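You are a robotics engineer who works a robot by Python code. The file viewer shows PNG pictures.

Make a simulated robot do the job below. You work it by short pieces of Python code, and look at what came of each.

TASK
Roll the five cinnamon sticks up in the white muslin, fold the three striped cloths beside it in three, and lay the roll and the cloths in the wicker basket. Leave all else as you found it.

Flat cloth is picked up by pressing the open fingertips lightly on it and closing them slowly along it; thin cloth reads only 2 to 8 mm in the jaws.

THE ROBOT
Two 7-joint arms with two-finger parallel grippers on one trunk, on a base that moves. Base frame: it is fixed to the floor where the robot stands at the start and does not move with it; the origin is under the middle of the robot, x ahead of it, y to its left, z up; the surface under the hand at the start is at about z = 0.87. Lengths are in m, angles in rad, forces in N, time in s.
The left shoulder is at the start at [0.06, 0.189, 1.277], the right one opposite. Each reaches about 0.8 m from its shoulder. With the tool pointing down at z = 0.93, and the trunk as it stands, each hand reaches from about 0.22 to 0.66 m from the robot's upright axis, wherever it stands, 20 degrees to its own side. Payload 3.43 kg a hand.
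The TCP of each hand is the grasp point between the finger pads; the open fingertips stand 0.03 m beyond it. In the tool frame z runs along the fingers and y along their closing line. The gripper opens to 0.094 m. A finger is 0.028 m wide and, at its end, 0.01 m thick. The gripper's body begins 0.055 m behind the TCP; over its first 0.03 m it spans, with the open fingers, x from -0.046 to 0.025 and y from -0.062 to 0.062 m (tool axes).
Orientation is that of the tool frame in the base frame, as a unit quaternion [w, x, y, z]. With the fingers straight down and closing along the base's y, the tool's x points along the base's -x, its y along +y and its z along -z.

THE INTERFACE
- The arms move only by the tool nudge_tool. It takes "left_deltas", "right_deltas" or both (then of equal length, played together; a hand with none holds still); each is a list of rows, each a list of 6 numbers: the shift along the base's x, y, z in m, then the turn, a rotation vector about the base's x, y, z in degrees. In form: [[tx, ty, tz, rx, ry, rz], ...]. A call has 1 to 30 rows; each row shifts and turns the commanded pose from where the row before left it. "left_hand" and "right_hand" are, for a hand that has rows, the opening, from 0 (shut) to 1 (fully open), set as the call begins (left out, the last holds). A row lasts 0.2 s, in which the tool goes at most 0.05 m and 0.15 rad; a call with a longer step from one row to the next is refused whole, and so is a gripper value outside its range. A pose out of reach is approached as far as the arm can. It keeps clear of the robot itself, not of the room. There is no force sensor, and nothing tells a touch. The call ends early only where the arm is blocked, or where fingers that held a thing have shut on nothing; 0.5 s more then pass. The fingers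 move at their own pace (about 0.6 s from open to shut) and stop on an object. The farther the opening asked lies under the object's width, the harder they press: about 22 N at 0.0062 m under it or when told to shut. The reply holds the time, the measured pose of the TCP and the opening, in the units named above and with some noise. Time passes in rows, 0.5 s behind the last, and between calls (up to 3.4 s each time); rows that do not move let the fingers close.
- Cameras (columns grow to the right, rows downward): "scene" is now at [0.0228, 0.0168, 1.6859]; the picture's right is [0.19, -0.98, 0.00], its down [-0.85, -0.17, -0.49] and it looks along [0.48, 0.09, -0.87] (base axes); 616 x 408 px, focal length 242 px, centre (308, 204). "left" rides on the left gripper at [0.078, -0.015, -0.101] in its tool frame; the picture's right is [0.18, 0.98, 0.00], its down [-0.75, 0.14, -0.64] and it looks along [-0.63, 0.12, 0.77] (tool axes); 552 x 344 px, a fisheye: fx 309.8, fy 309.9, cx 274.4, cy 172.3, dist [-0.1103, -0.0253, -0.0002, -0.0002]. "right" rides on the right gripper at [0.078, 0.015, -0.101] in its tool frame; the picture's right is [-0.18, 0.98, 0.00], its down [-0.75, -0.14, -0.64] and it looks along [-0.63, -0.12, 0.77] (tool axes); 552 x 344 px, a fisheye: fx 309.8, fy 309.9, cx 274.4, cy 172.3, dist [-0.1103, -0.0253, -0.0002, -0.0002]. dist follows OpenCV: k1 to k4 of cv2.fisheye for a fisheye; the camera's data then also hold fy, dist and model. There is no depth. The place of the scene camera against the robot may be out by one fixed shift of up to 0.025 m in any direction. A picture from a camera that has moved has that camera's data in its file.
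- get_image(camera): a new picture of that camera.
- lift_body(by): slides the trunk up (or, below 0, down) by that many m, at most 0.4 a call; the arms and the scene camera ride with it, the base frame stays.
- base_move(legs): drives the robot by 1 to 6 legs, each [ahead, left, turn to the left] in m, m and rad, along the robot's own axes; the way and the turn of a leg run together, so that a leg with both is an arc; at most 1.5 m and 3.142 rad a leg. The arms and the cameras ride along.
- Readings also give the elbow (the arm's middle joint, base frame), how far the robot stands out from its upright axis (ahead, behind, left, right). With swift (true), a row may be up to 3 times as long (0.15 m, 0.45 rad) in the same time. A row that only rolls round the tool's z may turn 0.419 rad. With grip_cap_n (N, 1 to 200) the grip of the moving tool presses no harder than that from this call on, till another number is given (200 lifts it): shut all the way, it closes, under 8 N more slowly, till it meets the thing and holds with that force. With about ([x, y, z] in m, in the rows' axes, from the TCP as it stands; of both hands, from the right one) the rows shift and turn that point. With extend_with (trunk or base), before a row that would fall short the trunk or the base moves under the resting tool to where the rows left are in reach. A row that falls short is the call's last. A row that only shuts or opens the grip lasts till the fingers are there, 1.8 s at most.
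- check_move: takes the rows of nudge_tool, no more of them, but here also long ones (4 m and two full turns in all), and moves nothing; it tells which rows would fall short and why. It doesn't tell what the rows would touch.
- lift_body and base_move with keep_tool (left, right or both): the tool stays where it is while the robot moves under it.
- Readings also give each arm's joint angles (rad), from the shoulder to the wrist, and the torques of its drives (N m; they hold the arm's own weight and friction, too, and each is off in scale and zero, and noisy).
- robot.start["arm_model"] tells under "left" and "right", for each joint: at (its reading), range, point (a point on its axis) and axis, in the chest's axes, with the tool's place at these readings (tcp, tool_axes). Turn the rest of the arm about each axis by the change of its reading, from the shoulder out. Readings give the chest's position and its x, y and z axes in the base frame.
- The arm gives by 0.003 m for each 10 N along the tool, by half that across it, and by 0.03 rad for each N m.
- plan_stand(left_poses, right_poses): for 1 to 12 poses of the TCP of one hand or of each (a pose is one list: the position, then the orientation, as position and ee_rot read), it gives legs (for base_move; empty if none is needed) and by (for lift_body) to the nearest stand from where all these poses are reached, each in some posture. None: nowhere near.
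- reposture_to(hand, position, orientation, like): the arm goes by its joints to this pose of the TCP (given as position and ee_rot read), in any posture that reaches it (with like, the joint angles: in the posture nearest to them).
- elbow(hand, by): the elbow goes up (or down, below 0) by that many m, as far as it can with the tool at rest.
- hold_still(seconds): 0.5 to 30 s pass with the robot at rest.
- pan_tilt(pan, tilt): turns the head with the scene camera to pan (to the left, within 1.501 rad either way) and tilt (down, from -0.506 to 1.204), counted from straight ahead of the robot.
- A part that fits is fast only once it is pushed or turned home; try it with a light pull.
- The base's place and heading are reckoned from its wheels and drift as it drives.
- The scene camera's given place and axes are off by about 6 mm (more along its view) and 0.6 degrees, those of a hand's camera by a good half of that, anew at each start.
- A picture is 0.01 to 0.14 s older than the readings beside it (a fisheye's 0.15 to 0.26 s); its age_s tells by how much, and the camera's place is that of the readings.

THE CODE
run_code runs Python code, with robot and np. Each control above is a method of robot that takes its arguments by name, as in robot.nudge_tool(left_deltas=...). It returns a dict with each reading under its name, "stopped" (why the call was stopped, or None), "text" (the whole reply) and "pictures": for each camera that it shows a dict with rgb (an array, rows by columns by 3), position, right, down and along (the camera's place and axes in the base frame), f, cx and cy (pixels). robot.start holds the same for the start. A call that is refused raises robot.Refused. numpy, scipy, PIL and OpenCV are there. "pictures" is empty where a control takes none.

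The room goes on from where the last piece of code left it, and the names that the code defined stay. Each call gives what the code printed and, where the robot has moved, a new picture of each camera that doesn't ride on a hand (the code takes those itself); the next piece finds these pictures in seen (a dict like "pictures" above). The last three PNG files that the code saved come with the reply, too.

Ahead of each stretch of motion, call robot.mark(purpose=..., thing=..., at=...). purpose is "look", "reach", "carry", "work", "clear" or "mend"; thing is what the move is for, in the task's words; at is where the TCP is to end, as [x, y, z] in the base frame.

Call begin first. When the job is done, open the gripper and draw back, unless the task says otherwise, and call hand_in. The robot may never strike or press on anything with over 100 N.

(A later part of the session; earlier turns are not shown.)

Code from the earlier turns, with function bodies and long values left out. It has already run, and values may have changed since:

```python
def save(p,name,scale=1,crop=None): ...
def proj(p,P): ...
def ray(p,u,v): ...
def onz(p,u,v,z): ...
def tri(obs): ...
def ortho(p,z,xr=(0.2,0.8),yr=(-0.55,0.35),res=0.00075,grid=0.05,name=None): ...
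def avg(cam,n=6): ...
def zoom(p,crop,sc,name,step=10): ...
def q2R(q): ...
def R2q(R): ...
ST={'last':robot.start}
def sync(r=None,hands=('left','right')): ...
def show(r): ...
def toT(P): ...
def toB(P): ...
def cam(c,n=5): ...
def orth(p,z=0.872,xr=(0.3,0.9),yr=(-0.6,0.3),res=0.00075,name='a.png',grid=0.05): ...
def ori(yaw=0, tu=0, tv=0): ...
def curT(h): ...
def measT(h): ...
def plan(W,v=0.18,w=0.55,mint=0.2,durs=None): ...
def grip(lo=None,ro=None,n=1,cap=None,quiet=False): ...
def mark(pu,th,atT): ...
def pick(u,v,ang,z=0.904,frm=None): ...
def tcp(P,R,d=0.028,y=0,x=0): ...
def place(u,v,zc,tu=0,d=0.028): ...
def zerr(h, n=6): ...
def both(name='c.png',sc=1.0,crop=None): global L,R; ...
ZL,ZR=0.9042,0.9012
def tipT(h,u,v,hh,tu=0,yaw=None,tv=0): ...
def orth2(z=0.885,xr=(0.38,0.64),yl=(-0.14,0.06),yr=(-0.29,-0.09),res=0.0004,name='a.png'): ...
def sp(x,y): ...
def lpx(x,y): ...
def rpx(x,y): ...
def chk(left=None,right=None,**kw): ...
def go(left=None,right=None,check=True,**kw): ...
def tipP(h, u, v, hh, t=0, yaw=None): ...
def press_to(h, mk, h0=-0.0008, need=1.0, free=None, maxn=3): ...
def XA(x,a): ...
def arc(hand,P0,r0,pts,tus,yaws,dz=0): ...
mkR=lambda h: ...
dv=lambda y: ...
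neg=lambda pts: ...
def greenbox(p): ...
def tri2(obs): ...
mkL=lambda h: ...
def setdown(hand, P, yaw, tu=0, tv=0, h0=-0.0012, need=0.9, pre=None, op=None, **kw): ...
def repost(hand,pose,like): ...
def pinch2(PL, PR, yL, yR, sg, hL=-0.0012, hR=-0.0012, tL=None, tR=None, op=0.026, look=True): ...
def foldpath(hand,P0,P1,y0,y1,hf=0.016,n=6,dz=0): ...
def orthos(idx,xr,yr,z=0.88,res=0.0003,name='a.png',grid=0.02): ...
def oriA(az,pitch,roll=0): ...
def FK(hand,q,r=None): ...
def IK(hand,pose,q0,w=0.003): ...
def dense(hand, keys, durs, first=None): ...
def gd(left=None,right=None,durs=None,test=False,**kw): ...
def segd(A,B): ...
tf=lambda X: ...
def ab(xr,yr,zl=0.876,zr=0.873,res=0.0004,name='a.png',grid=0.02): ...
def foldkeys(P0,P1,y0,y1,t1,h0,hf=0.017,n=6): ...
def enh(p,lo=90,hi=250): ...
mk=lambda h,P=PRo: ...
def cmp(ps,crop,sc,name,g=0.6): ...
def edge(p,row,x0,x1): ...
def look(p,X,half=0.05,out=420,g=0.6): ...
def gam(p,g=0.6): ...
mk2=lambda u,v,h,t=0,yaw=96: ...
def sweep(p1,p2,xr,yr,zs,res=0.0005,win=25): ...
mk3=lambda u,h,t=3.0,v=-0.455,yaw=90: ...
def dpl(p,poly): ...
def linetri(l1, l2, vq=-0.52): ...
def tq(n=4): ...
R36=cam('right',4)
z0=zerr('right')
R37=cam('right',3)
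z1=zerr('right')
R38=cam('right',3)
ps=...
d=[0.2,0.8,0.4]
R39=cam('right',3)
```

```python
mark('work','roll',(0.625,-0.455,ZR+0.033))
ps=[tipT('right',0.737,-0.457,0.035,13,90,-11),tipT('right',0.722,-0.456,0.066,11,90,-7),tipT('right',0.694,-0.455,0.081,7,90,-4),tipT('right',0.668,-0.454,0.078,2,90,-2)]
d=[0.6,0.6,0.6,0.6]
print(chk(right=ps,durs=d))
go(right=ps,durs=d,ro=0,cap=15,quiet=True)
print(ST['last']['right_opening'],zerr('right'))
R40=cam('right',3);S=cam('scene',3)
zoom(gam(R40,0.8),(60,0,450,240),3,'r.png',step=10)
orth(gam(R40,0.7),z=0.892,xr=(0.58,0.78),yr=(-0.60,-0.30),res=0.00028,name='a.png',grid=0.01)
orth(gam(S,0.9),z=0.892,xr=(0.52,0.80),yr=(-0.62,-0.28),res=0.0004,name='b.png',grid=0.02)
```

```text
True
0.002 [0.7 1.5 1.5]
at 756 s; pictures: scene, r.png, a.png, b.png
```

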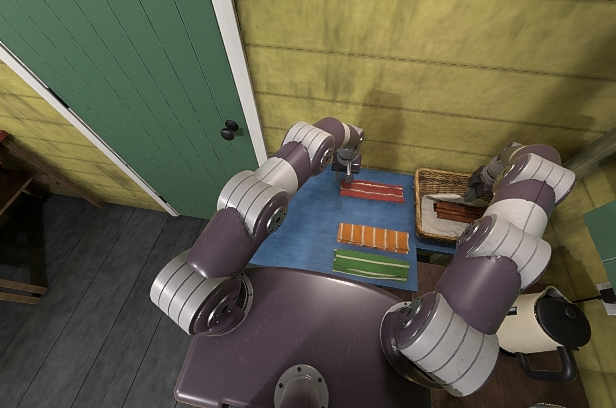

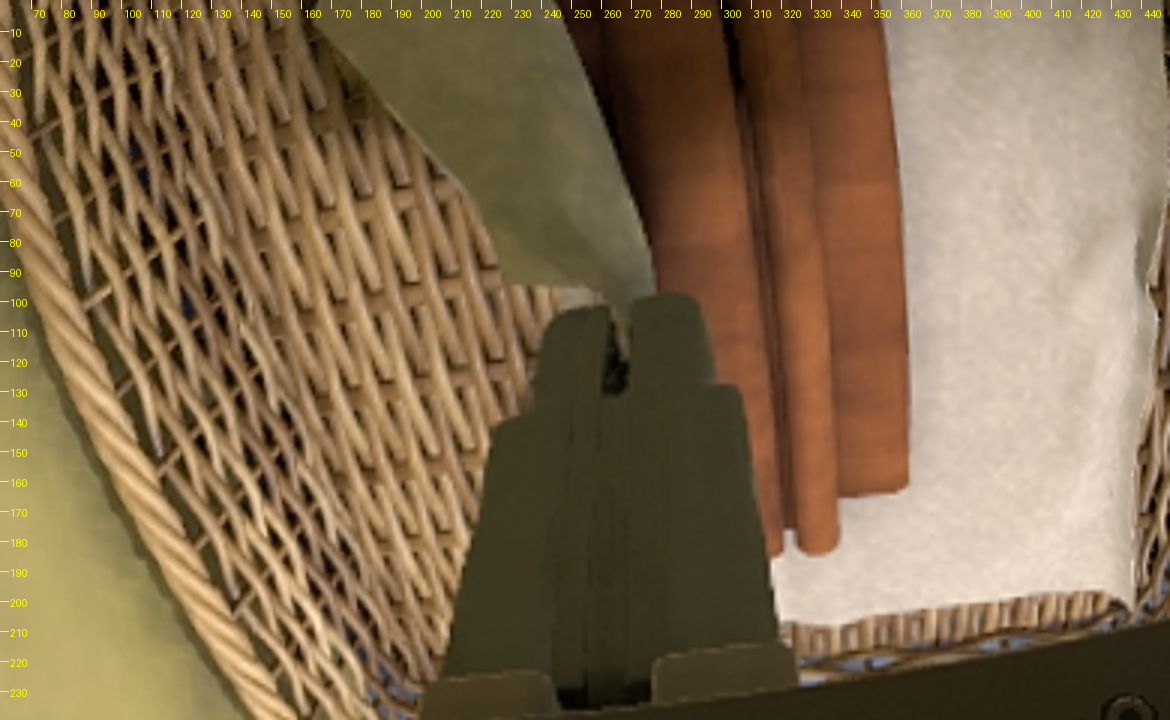

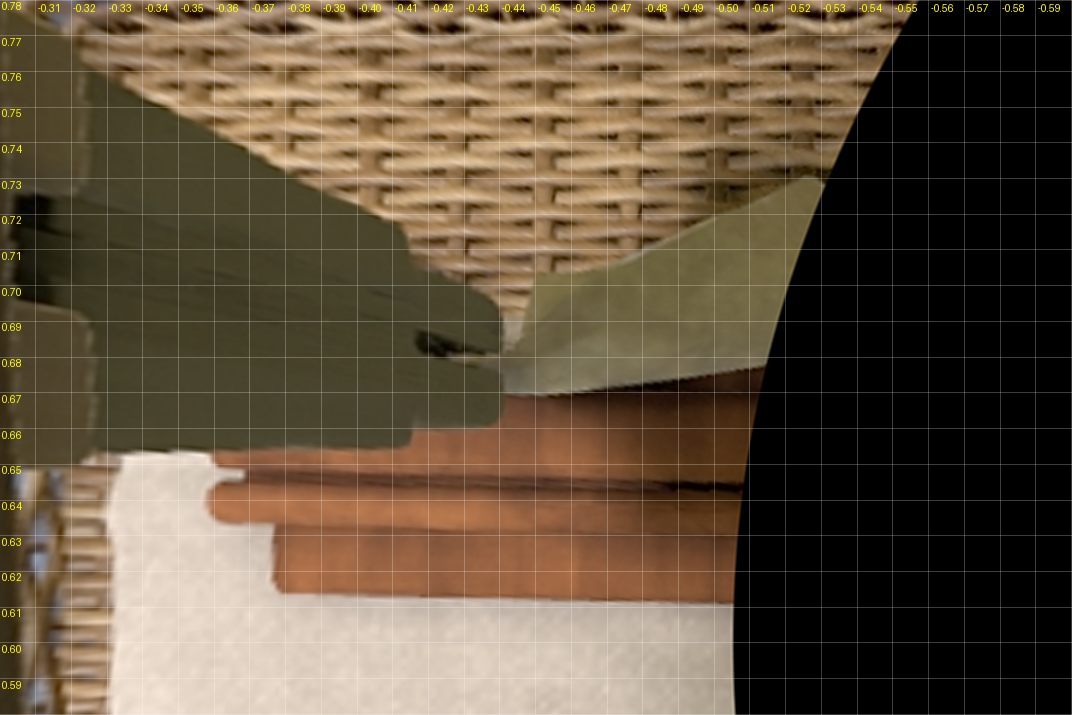

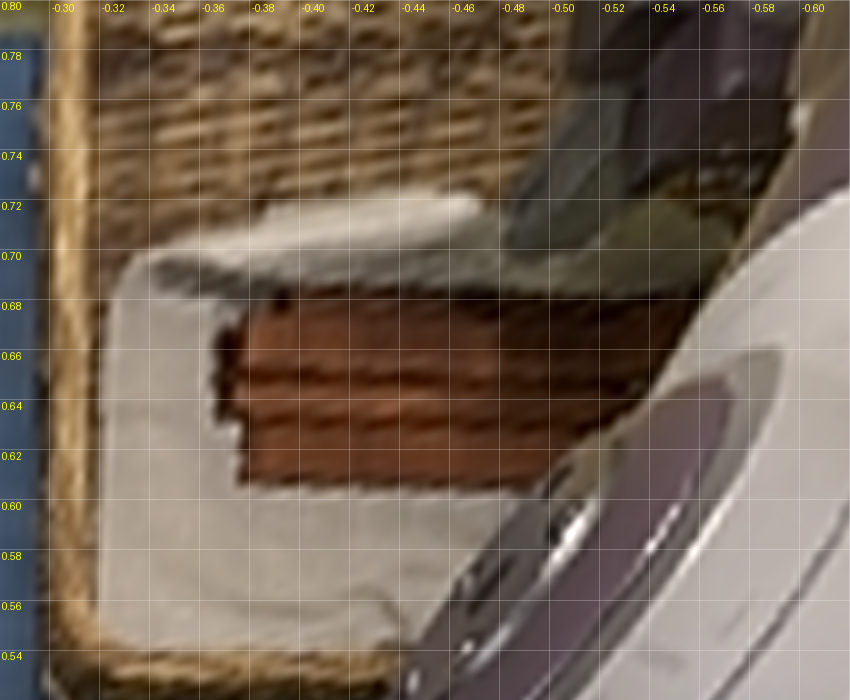

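```python
ps=[tipT('right',0.643,-0.454,0.064,0,90,-1),tipT('right',0.622,-0.454,0.042,-2,90,0)]
d=[0.8,0.8]
print(chk(right=ps,durs=d))
go(right=ps,durs=d,ro=0,cap=15,quiet=True)
print(ST['last']['right_opening'],zerr('right'))
R41=cam('right',3);S=cam('scene',3)
zoom(gam(R41,0.8),(20,0,410,240),3,'r.png',step=10)
orth(gam(R41,0.7),z=0.896,xr=(0.56,0.76),yr=(-0.60,-0.32),res=0.00026,name='a.png',grid=0.01)
orth(gam(S,1.0),z=0.895,xr=(0.52,0.80),yr=(-0.62,-0.28),res=0.0004,name='b.png',grid=0.02)
```

```text
True
0.002 [0.2 1.3 1.4]
at 758 s; pictures: scene, r.png, a.png, b.png
```

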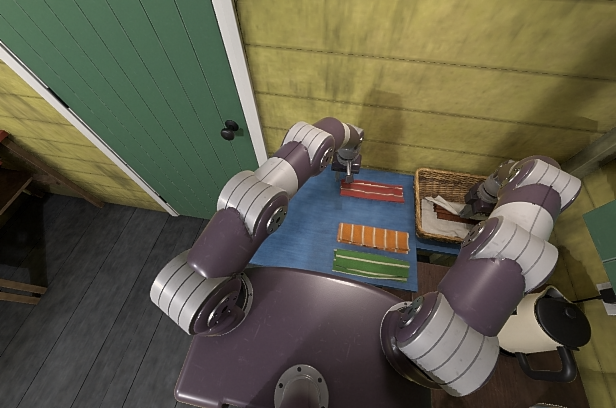

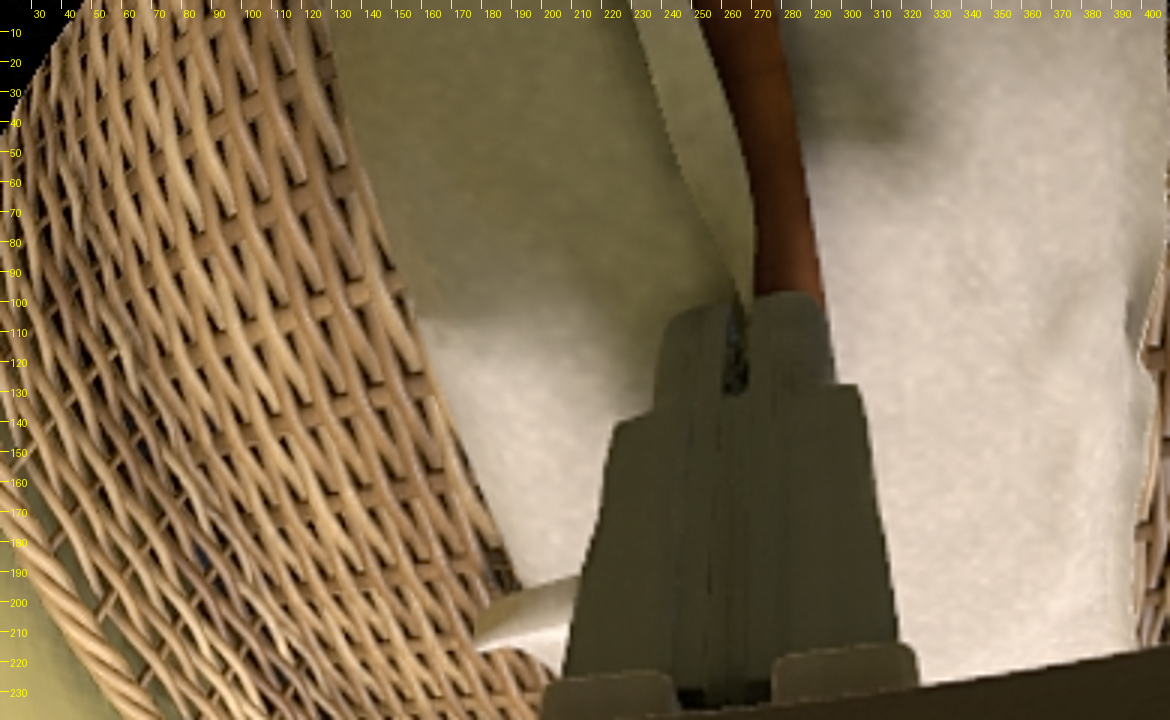

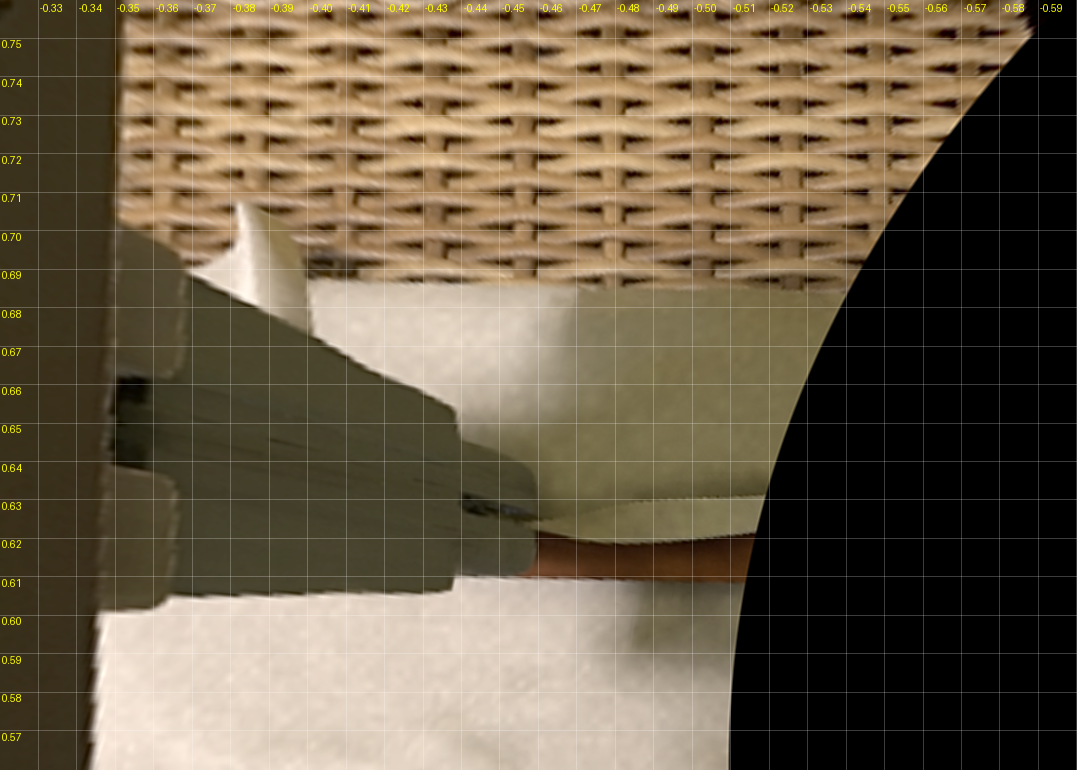

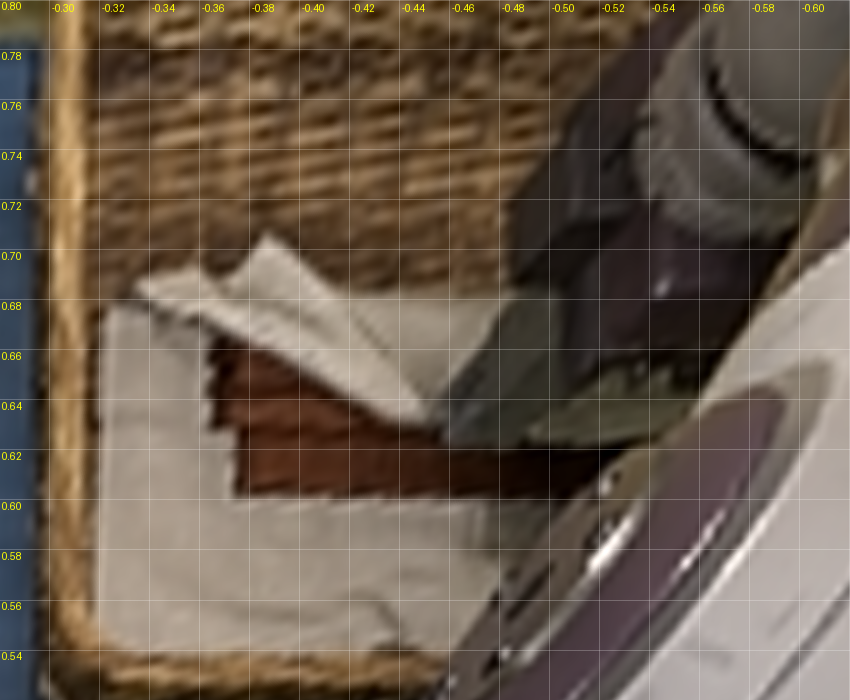

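```python
go(right=[tipT('right',0.621,-0.454,0.0335,-2,90,0)],durs=[0.4],quiet=True)
mark('work','white muslin',(0.606,-0.34,ZR+0.02))
ps=[tipT('right',0.618,-0.453,0.0330,-2,90,0),tipT('right',0.617,-0.425,0.0325,-2,90,0),tipT('right',0.615,-0.390,0.0320,-2,90,0)]
d=[0.4,0.6,0.6]
print(chk(right=ps,durs=d))
go(right=ps,durs=d,ro=0.018,cap=20,quiet=True)
print(ST['last']['right_opening'],zerr('right'))
R42=cam('right',3);S=cam('scene',3)
zoom(gam(R42,0.8),(20,0,410,240),3,'r.png',step=10)
orth(gam(R42,0.7),z=0.896,xr=(0.56,0.76),yr=(-0.56,-0.28),res=0.00026,name='a.png',grid=0.01)
orth(gam(S,1.0),z=0.895,xr=(0.52,0.80),yr=(-0.62,-0.28),res=0.0004,name='b.png',grid=0.02)
```

```text
True
0.0178 [0.5 1.3 1. ]
at 762 s; pictures: scene, r.png, a.png, b.png
```

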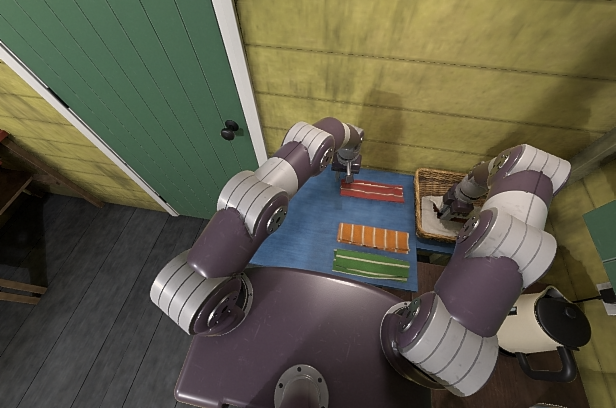

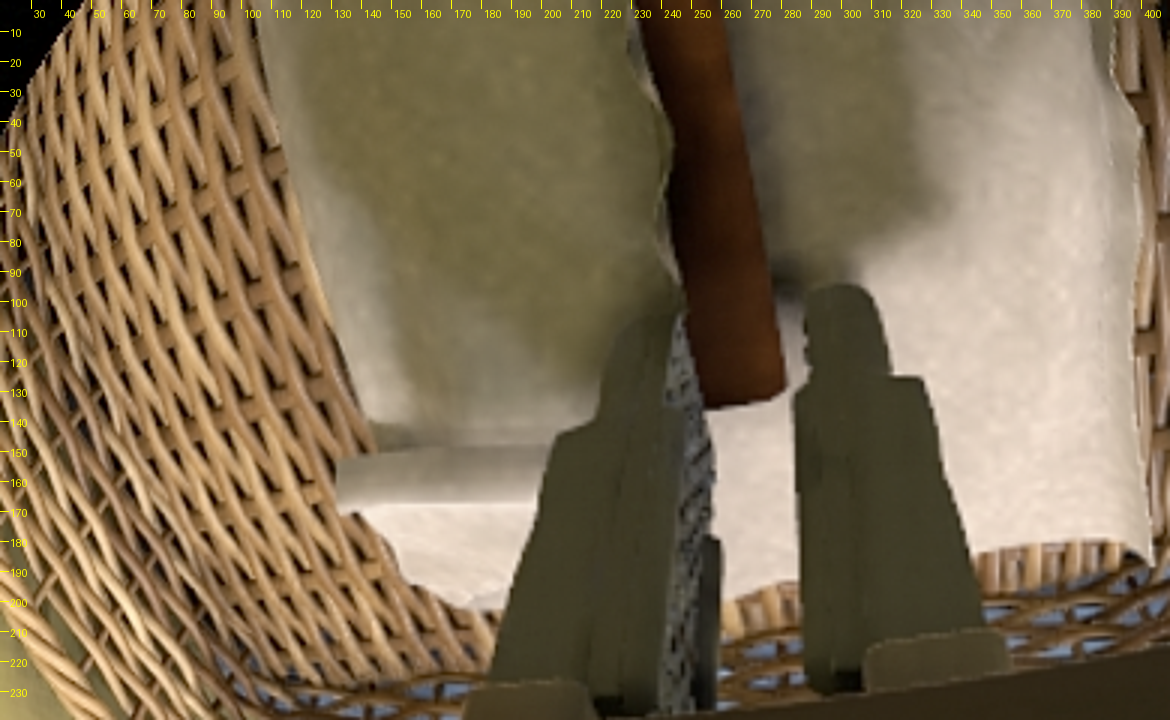

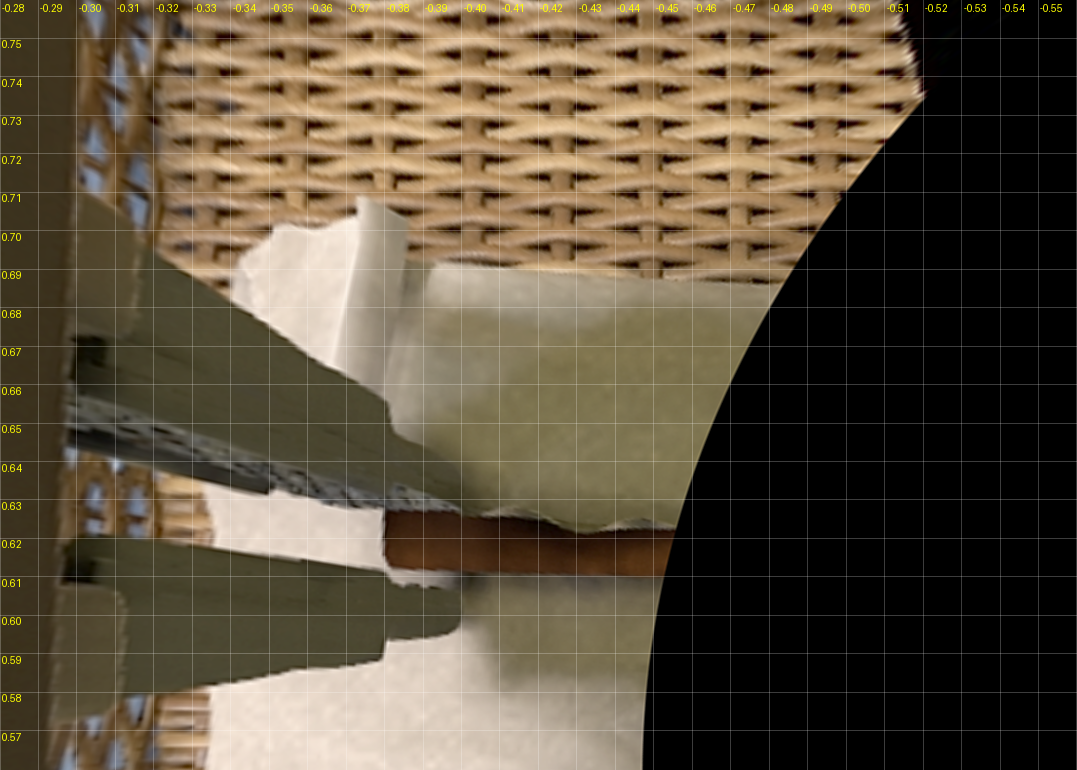

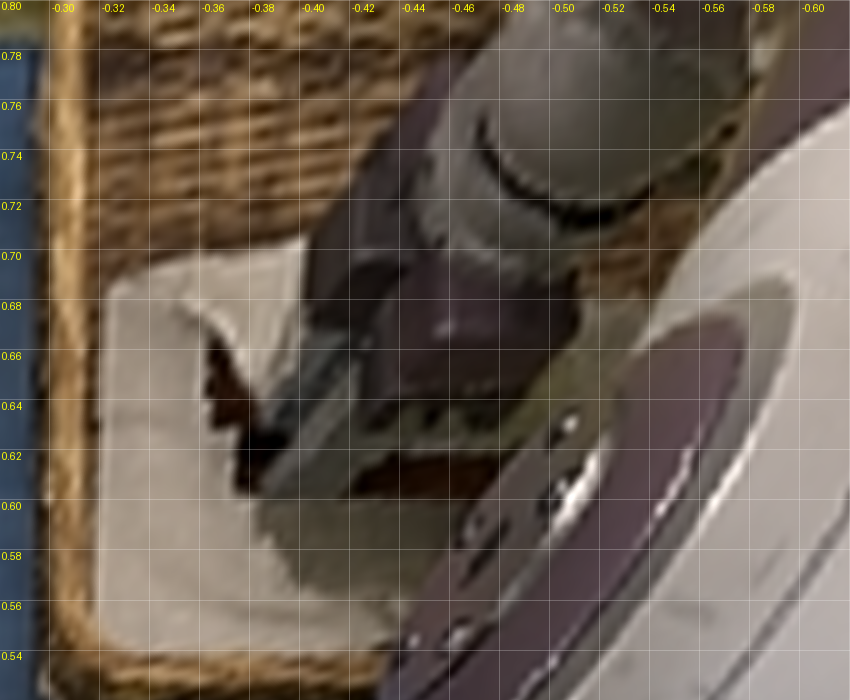

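```python
ps=[tipT('right',0.614,-0.366,0.0315,-2,90,-4),tipT('right',0.610,-0.347,0.026,-2,90,-5),tipT('right',0.602,-0.331,0.016,-2,90,-3)]
d=[0.6,0.6,0.6]
print(chk(right=ps,durs=d))
go(right=ps,durs=d,quiet=True)
print(ST['last']['right_opening'],zerr('right'))
R43=cam('right',3);S=cam('scene',3)
zoom(gam(R43,0.8),(20,0,410,240),3,'r.png',step=10)
orth(gam(R43,0.7),z=0.890,xr=(0.54,0.74),yr=(-0.52,-0.26),res=0.00026,name='a.png',grid=0.01)
orth(gam(S,1.0),z=0.890,xr=(0.52,0.80),yr=(-0.62,-0.28),res=0.0004,name='b.png',grid=0.02)
```

```text
True
0.0178 [0.7 1.5 1. ]
at 764 s; pictures: scene, r.png, a.png, b.png
```

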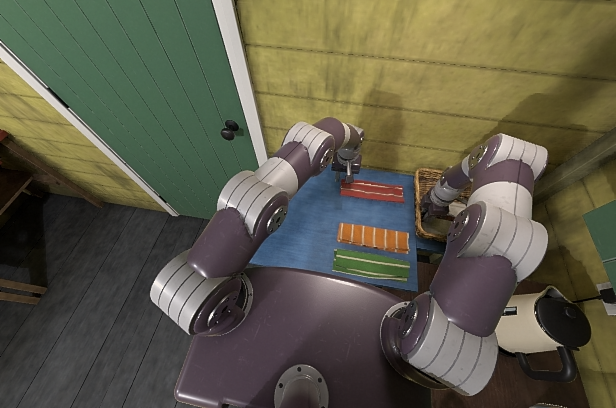

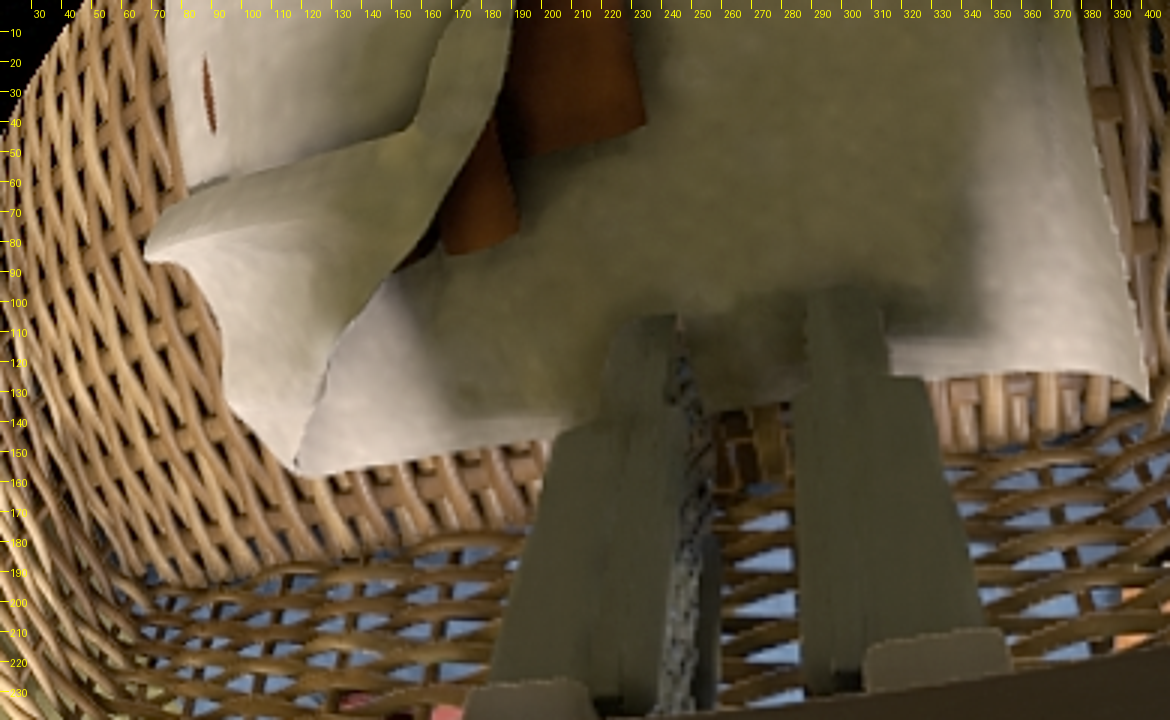

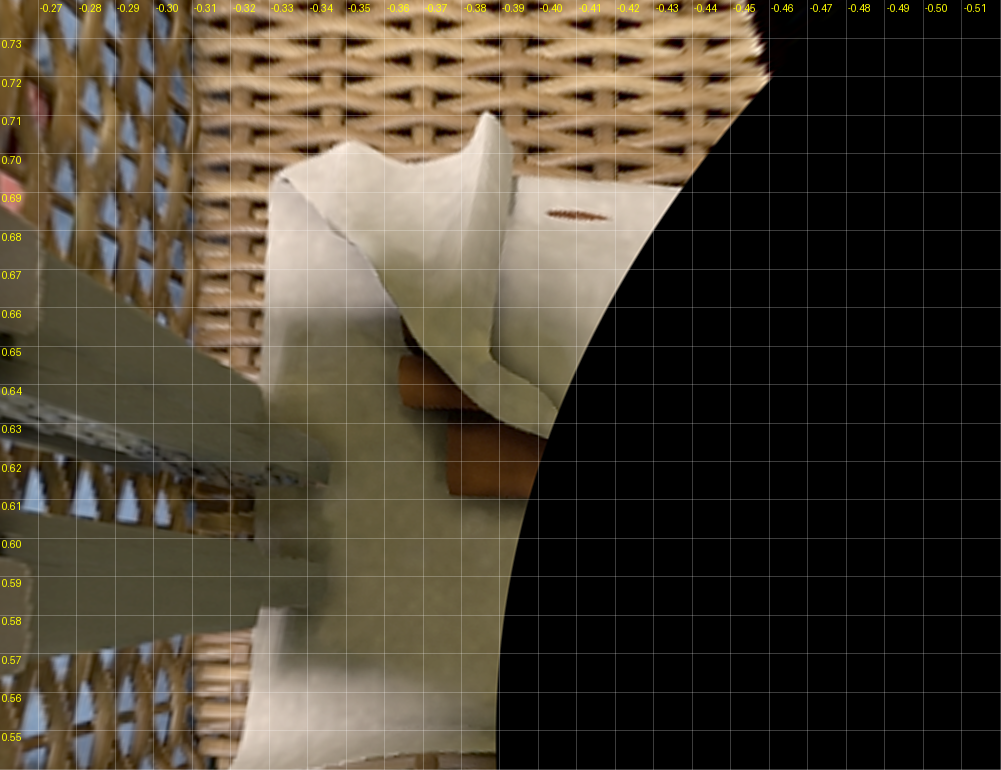

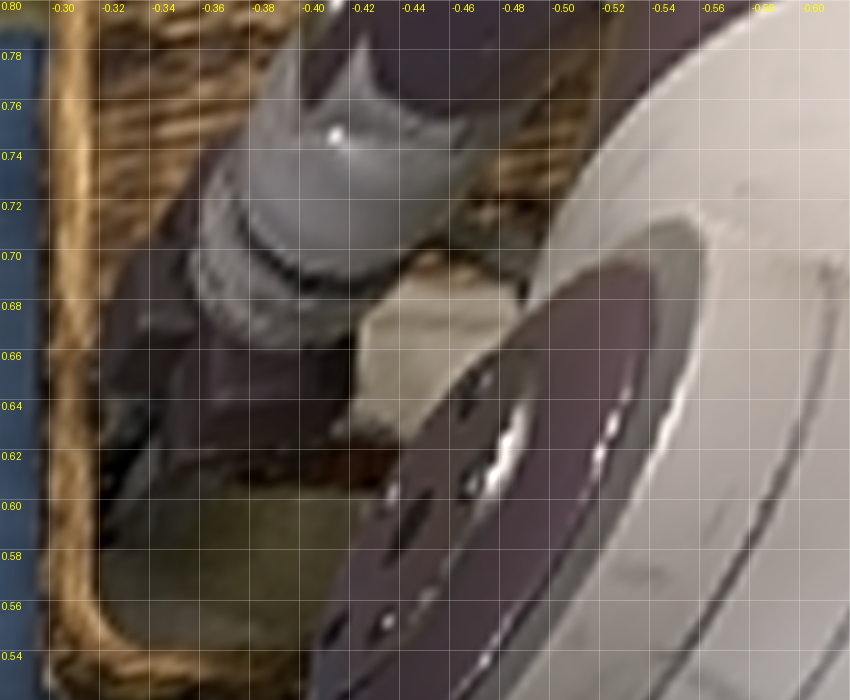

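```python
mark('mend','white muslin',(0.615,-0.332,ZR+0.022))
ps=[tipT('right',0.602,-0.345,0.042,-1,90,-2),tipT('right',0.625,-0.405,0.060,0,90,-1),tipT('right',0.664,-0.432,0.050,1,90,-1),tipT('right',0.667,-0.424,0.038,1,90,-1)]
d=[0.4,0.6,0.6,0.4]
print(chk(right=ps,durs=d))
go(right=ps,durs=d,quiet=True)
print(zerr('right'),tq())
R44=cam('right',3)
zoom(gam(R44,0.8),(120,0,480,240),3,'r.png',step=10)
orth(gam(R44,0.7),z=0.900,xr=(0.58,0.74),yr=(-0.52,-0.30),res=0.00022,name='a.png',grid=0.01)
```

```text
True
[1.7 0.5 0.7] [  0.61 -15.9  -11.26  -4.18   0.08  -0.11   0.1 ]
at 766 s; pictures: scene, r.png, a.png
```

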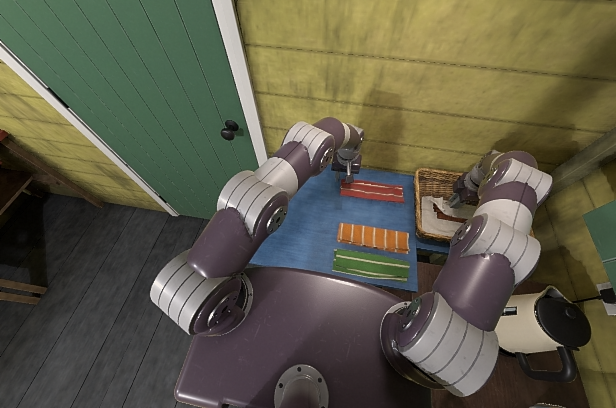

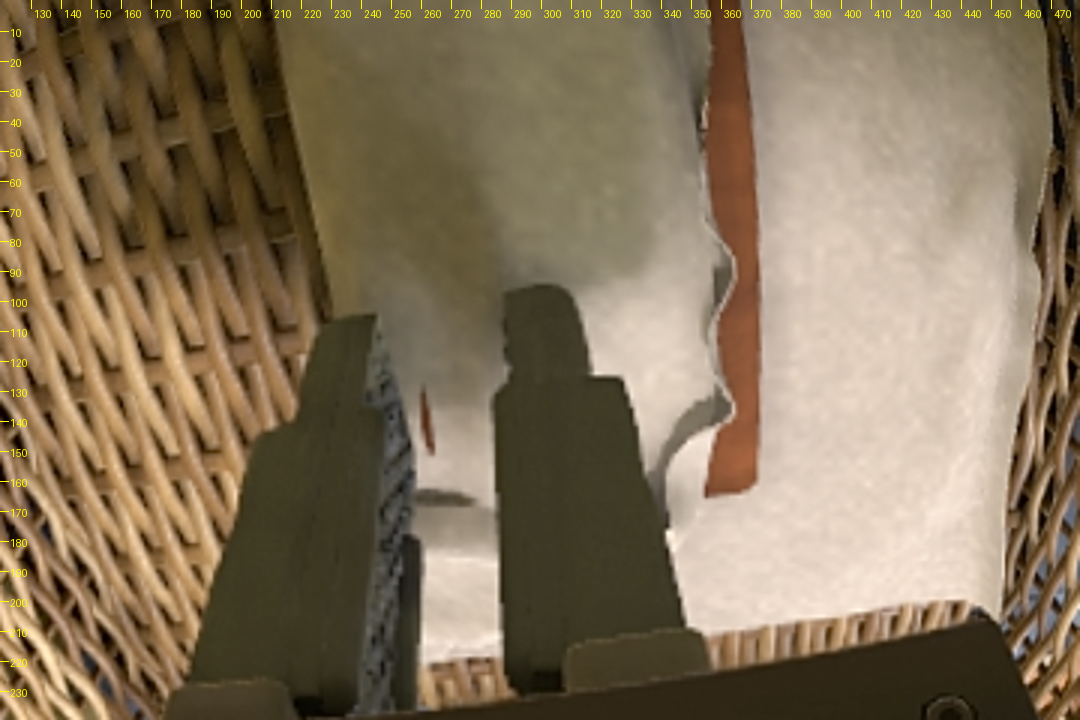

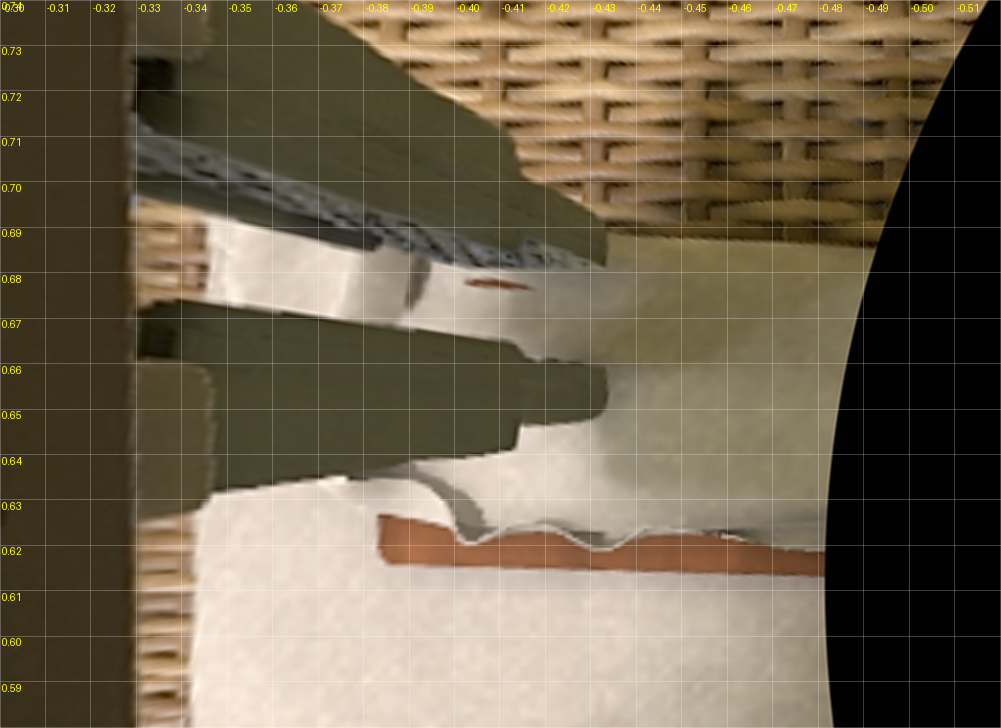

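```python
ps=[tipT('right',0.663,-0.392,0.0365,1,90,-1),tipT('right',0.645,-0.358,0.0355,0,90,-2),tipT('right',0.628,-0.340,0.029,0,90,-2),tipT('right',0.612,-0.333,0.018,0,90,-2)]
d=[0.6,0.6,0.6,0.6]
print(chk(right=ps,durs=d))
go(right=ps,durs=d,quiet=True)
print(zerr('right'),tq())
R45=cam('right',3)
zoom(gam(R45,0.8),(20,0,410,240),3,'r.png',step=10)
orth(gam(R45,0.7),z=0.890,xr=(0.54,0.74),yr=(-0.52,-0.26),res=0.00026,name='a.png',grid=0.01)
```

```text
True
[1.  0.6 0.7] [  0.66 -13.28 -10.33  -2.89  -0.04  -0.07   0.06]
at 769 s; pictures: scene, r.png, a.png
```

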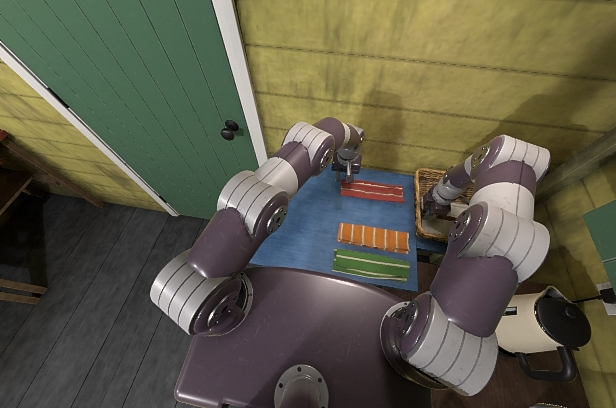

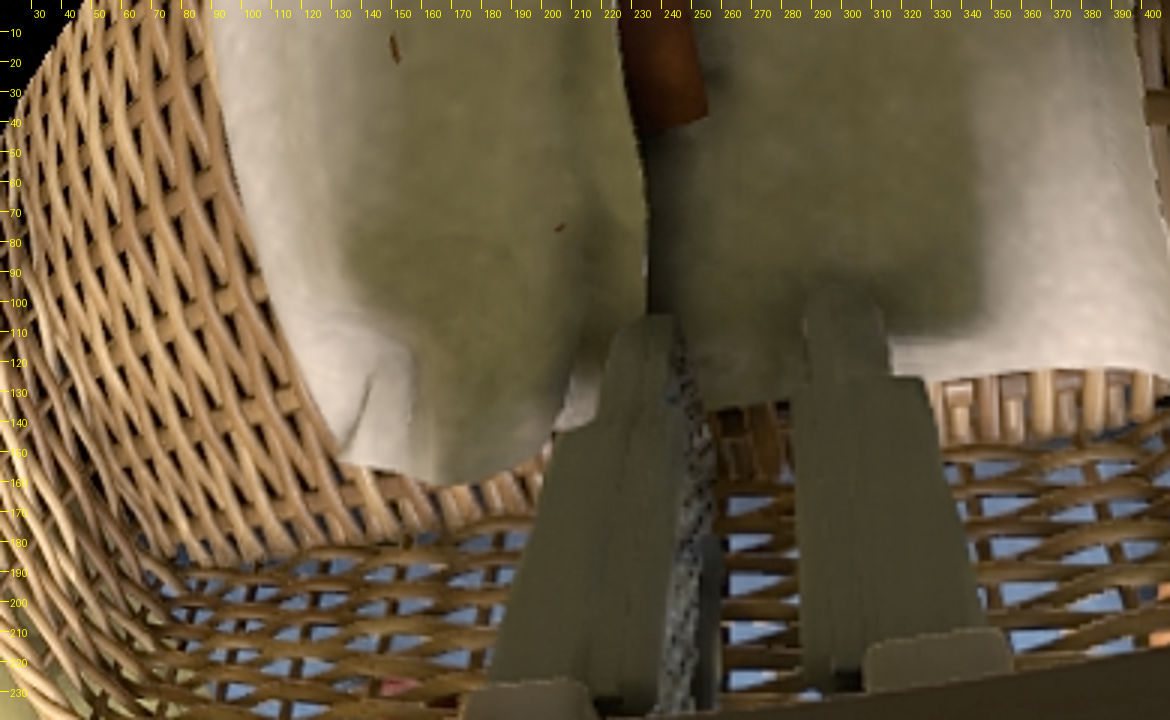

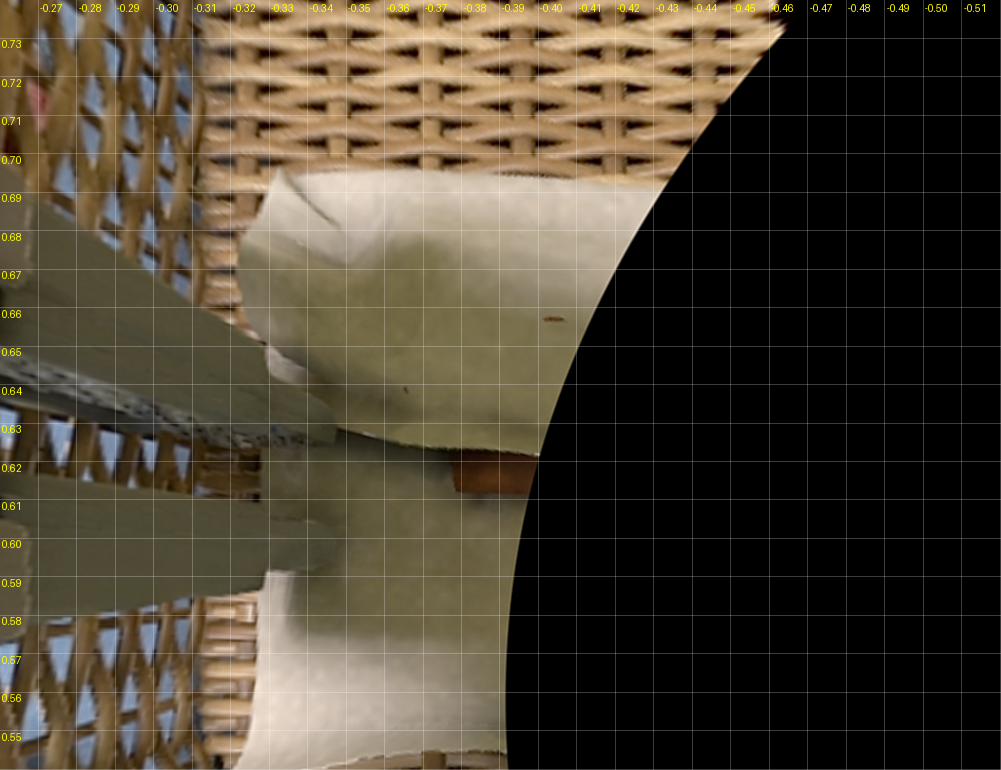

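```python
mark('work','white muslin',(0.61,-0.56,ZR+0.03))
ps=[tipT('right',0.604,-0.336,0.035,0,90,-2),tipT('right',0.604,-0.40,0.058,0,90,0),tipT('right',0.612,-0.490,0.056,0,90,0)]
d=[0.4,0.6,0.8]
print(chk(right=ps,durs=d))
go(right=ps,durs=d,quiet=True)
R46=cam('right',3);S=cam('scene',3)
zoom(gam(R46,0.7),(80,0,440,240),3,'r.png',step=10)
orth(gam(R46,0.7),z=0.896,xr=(0.52,0.72),yr=(-0.61,-0.35),res=0.00024,name='a.png',grid=0.01)
orth(gam(S,1.0),z=0.895,xr=(0.52,0.80),yr=(-0.62,-0.28),res=0.0004,name='b.png',grid=0.02)
print(R46['position'])
```

```text
True
[ 0.59840502 -0.56748927  1.059     ]
at 771 s; pictures: scene, r.png, a.png, b.png
```

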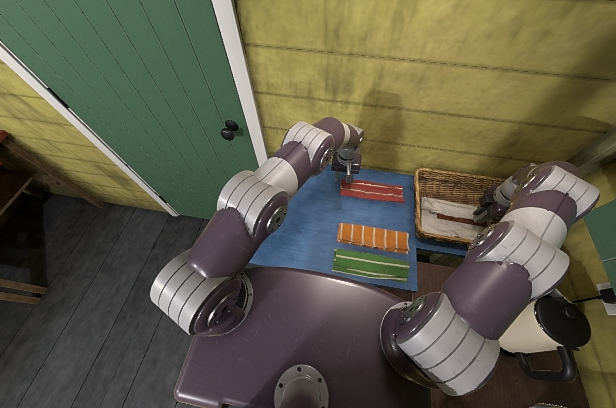

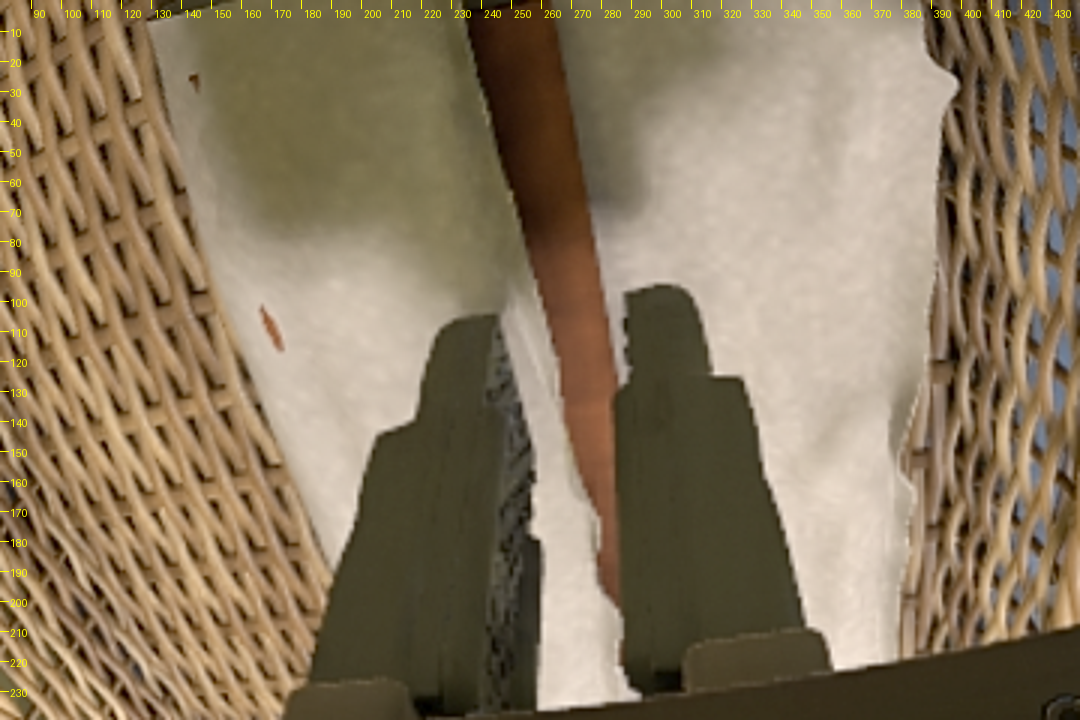

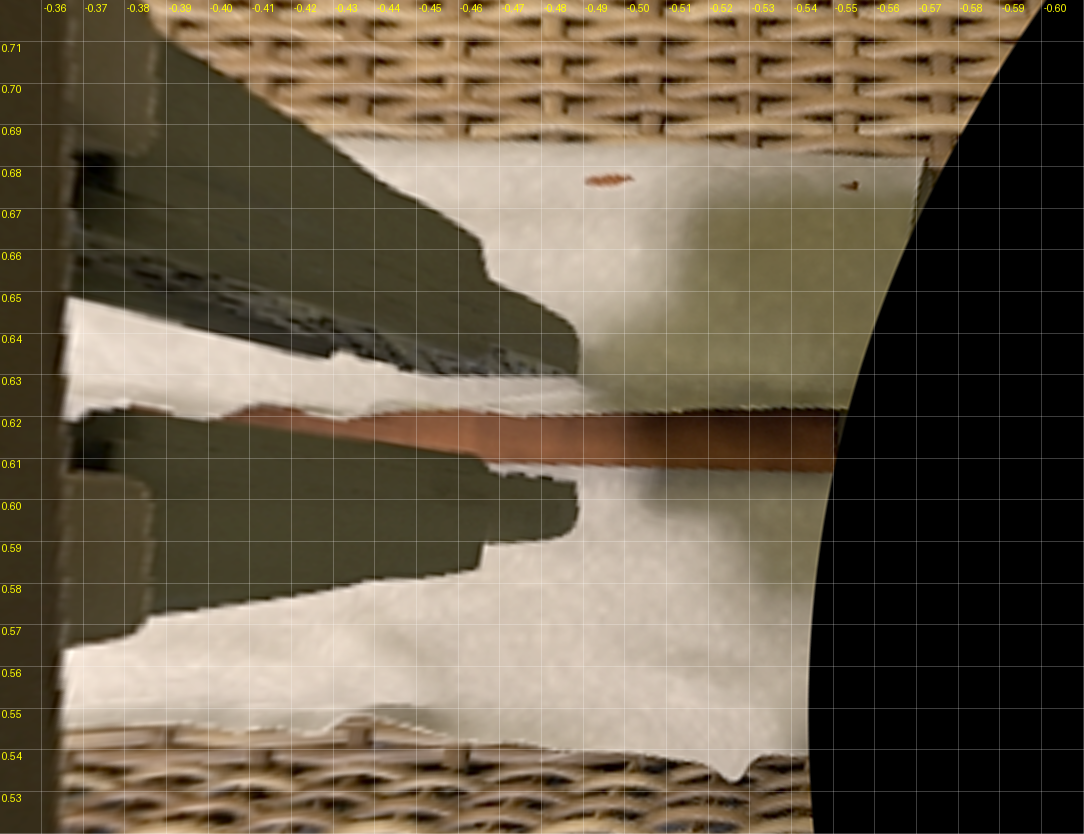

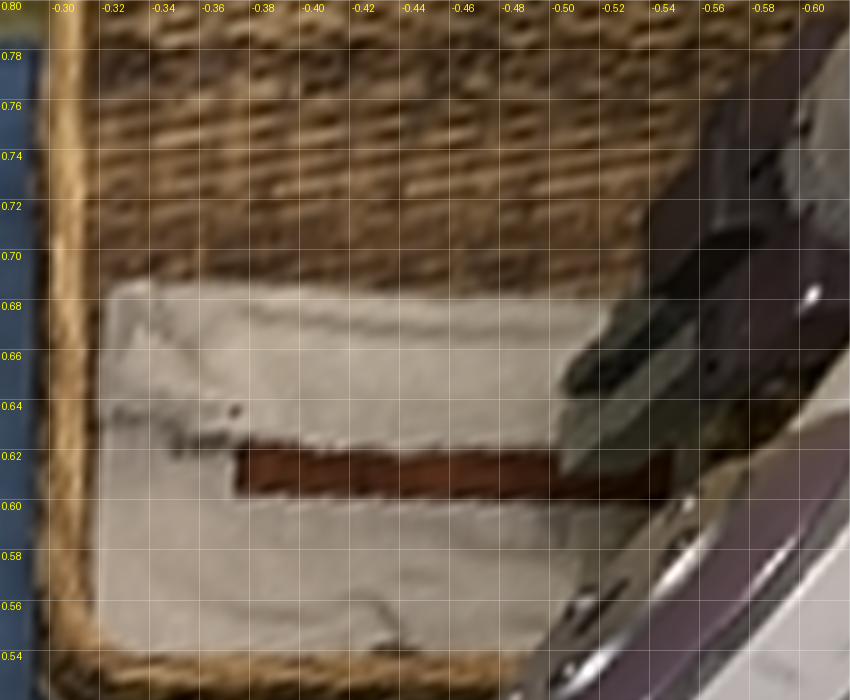

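```python
mark('reach','white muslin',(0.556,-0.455,ZR+0.006))
ps=[tipT('right',0.575,-0.470,0.040,-3,90,0),tipT('right',0.555,-0.457,0.018,-5,90,0)]
d=[0.6,0.6]
print(chk(right=ps,durs=d))
go(right=ps,durs=d,ro=0,cap=20,quiet=True)
z0=zerr('right');print(z0,tq())
go(right=[tipT('right',0.555,-0.457,0.0064,-5,90,0)],durs=[0.6],quiet=True)
z1=zerr('right');print(z1,tq())
hh=0.0064
if z1[2]<z0[2]+0.6:
    hh=0.0054
    go(right=[tipT('right',0.555,-0.457,hh,-5,90,0)],durs=[0.2],quiet=True);print(zerr('right'),tq())
go(right=[tipT('right',0.577,-0.457,hh,-5,90,0)],durs=[1.0],quiet=True)
print(zerr('right'),tq())
go(right=[tipT('right',0.577,-0.457,0.020,-4,90,0)],durs=[0.4],quiet=True)
go(right=[tipT('right',0.562,-0.452,0.026,-1,90,0)],durs=[0.4],ro=0.018,cap=20,quiet=True)
R47=cam('right',3);S=cam('scene',3)
zoom(gam(R47,0.6),(130,0,380,200),4,'r.png',step=10)
orth(gam(R47,0.6),z=0.879,xr=(0.50,0.66),yr=(-0.56,-0.34),res=0.00022,name='a.png',grid=0.01)
orth(gam(S,1.0),z=0.882,xr=(0.52,0.72),yr=(-0.56,-0.28),res=0.0003,name='b.png',grid=0.02)
print(R47['position'])
```

```text
True
[0.2 0.5 0.4] [  0.42 -14.35 -10.84  -3.71  -0.03   0.04   0.1 ]
[0.6 0.9 2.4] [  0.3  -12.81  -9.69  -3.26   0.08   0.11   0.09]
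[0.5 0.7 2.2] [ -0.03 -13.29  -9.94  -3.45   0.08  -0.22   0.11]
[ 0.55042092 -0.52840609  1.0301    ]
at 779 s; pictures: scene, r.png, a.png, b.png
```

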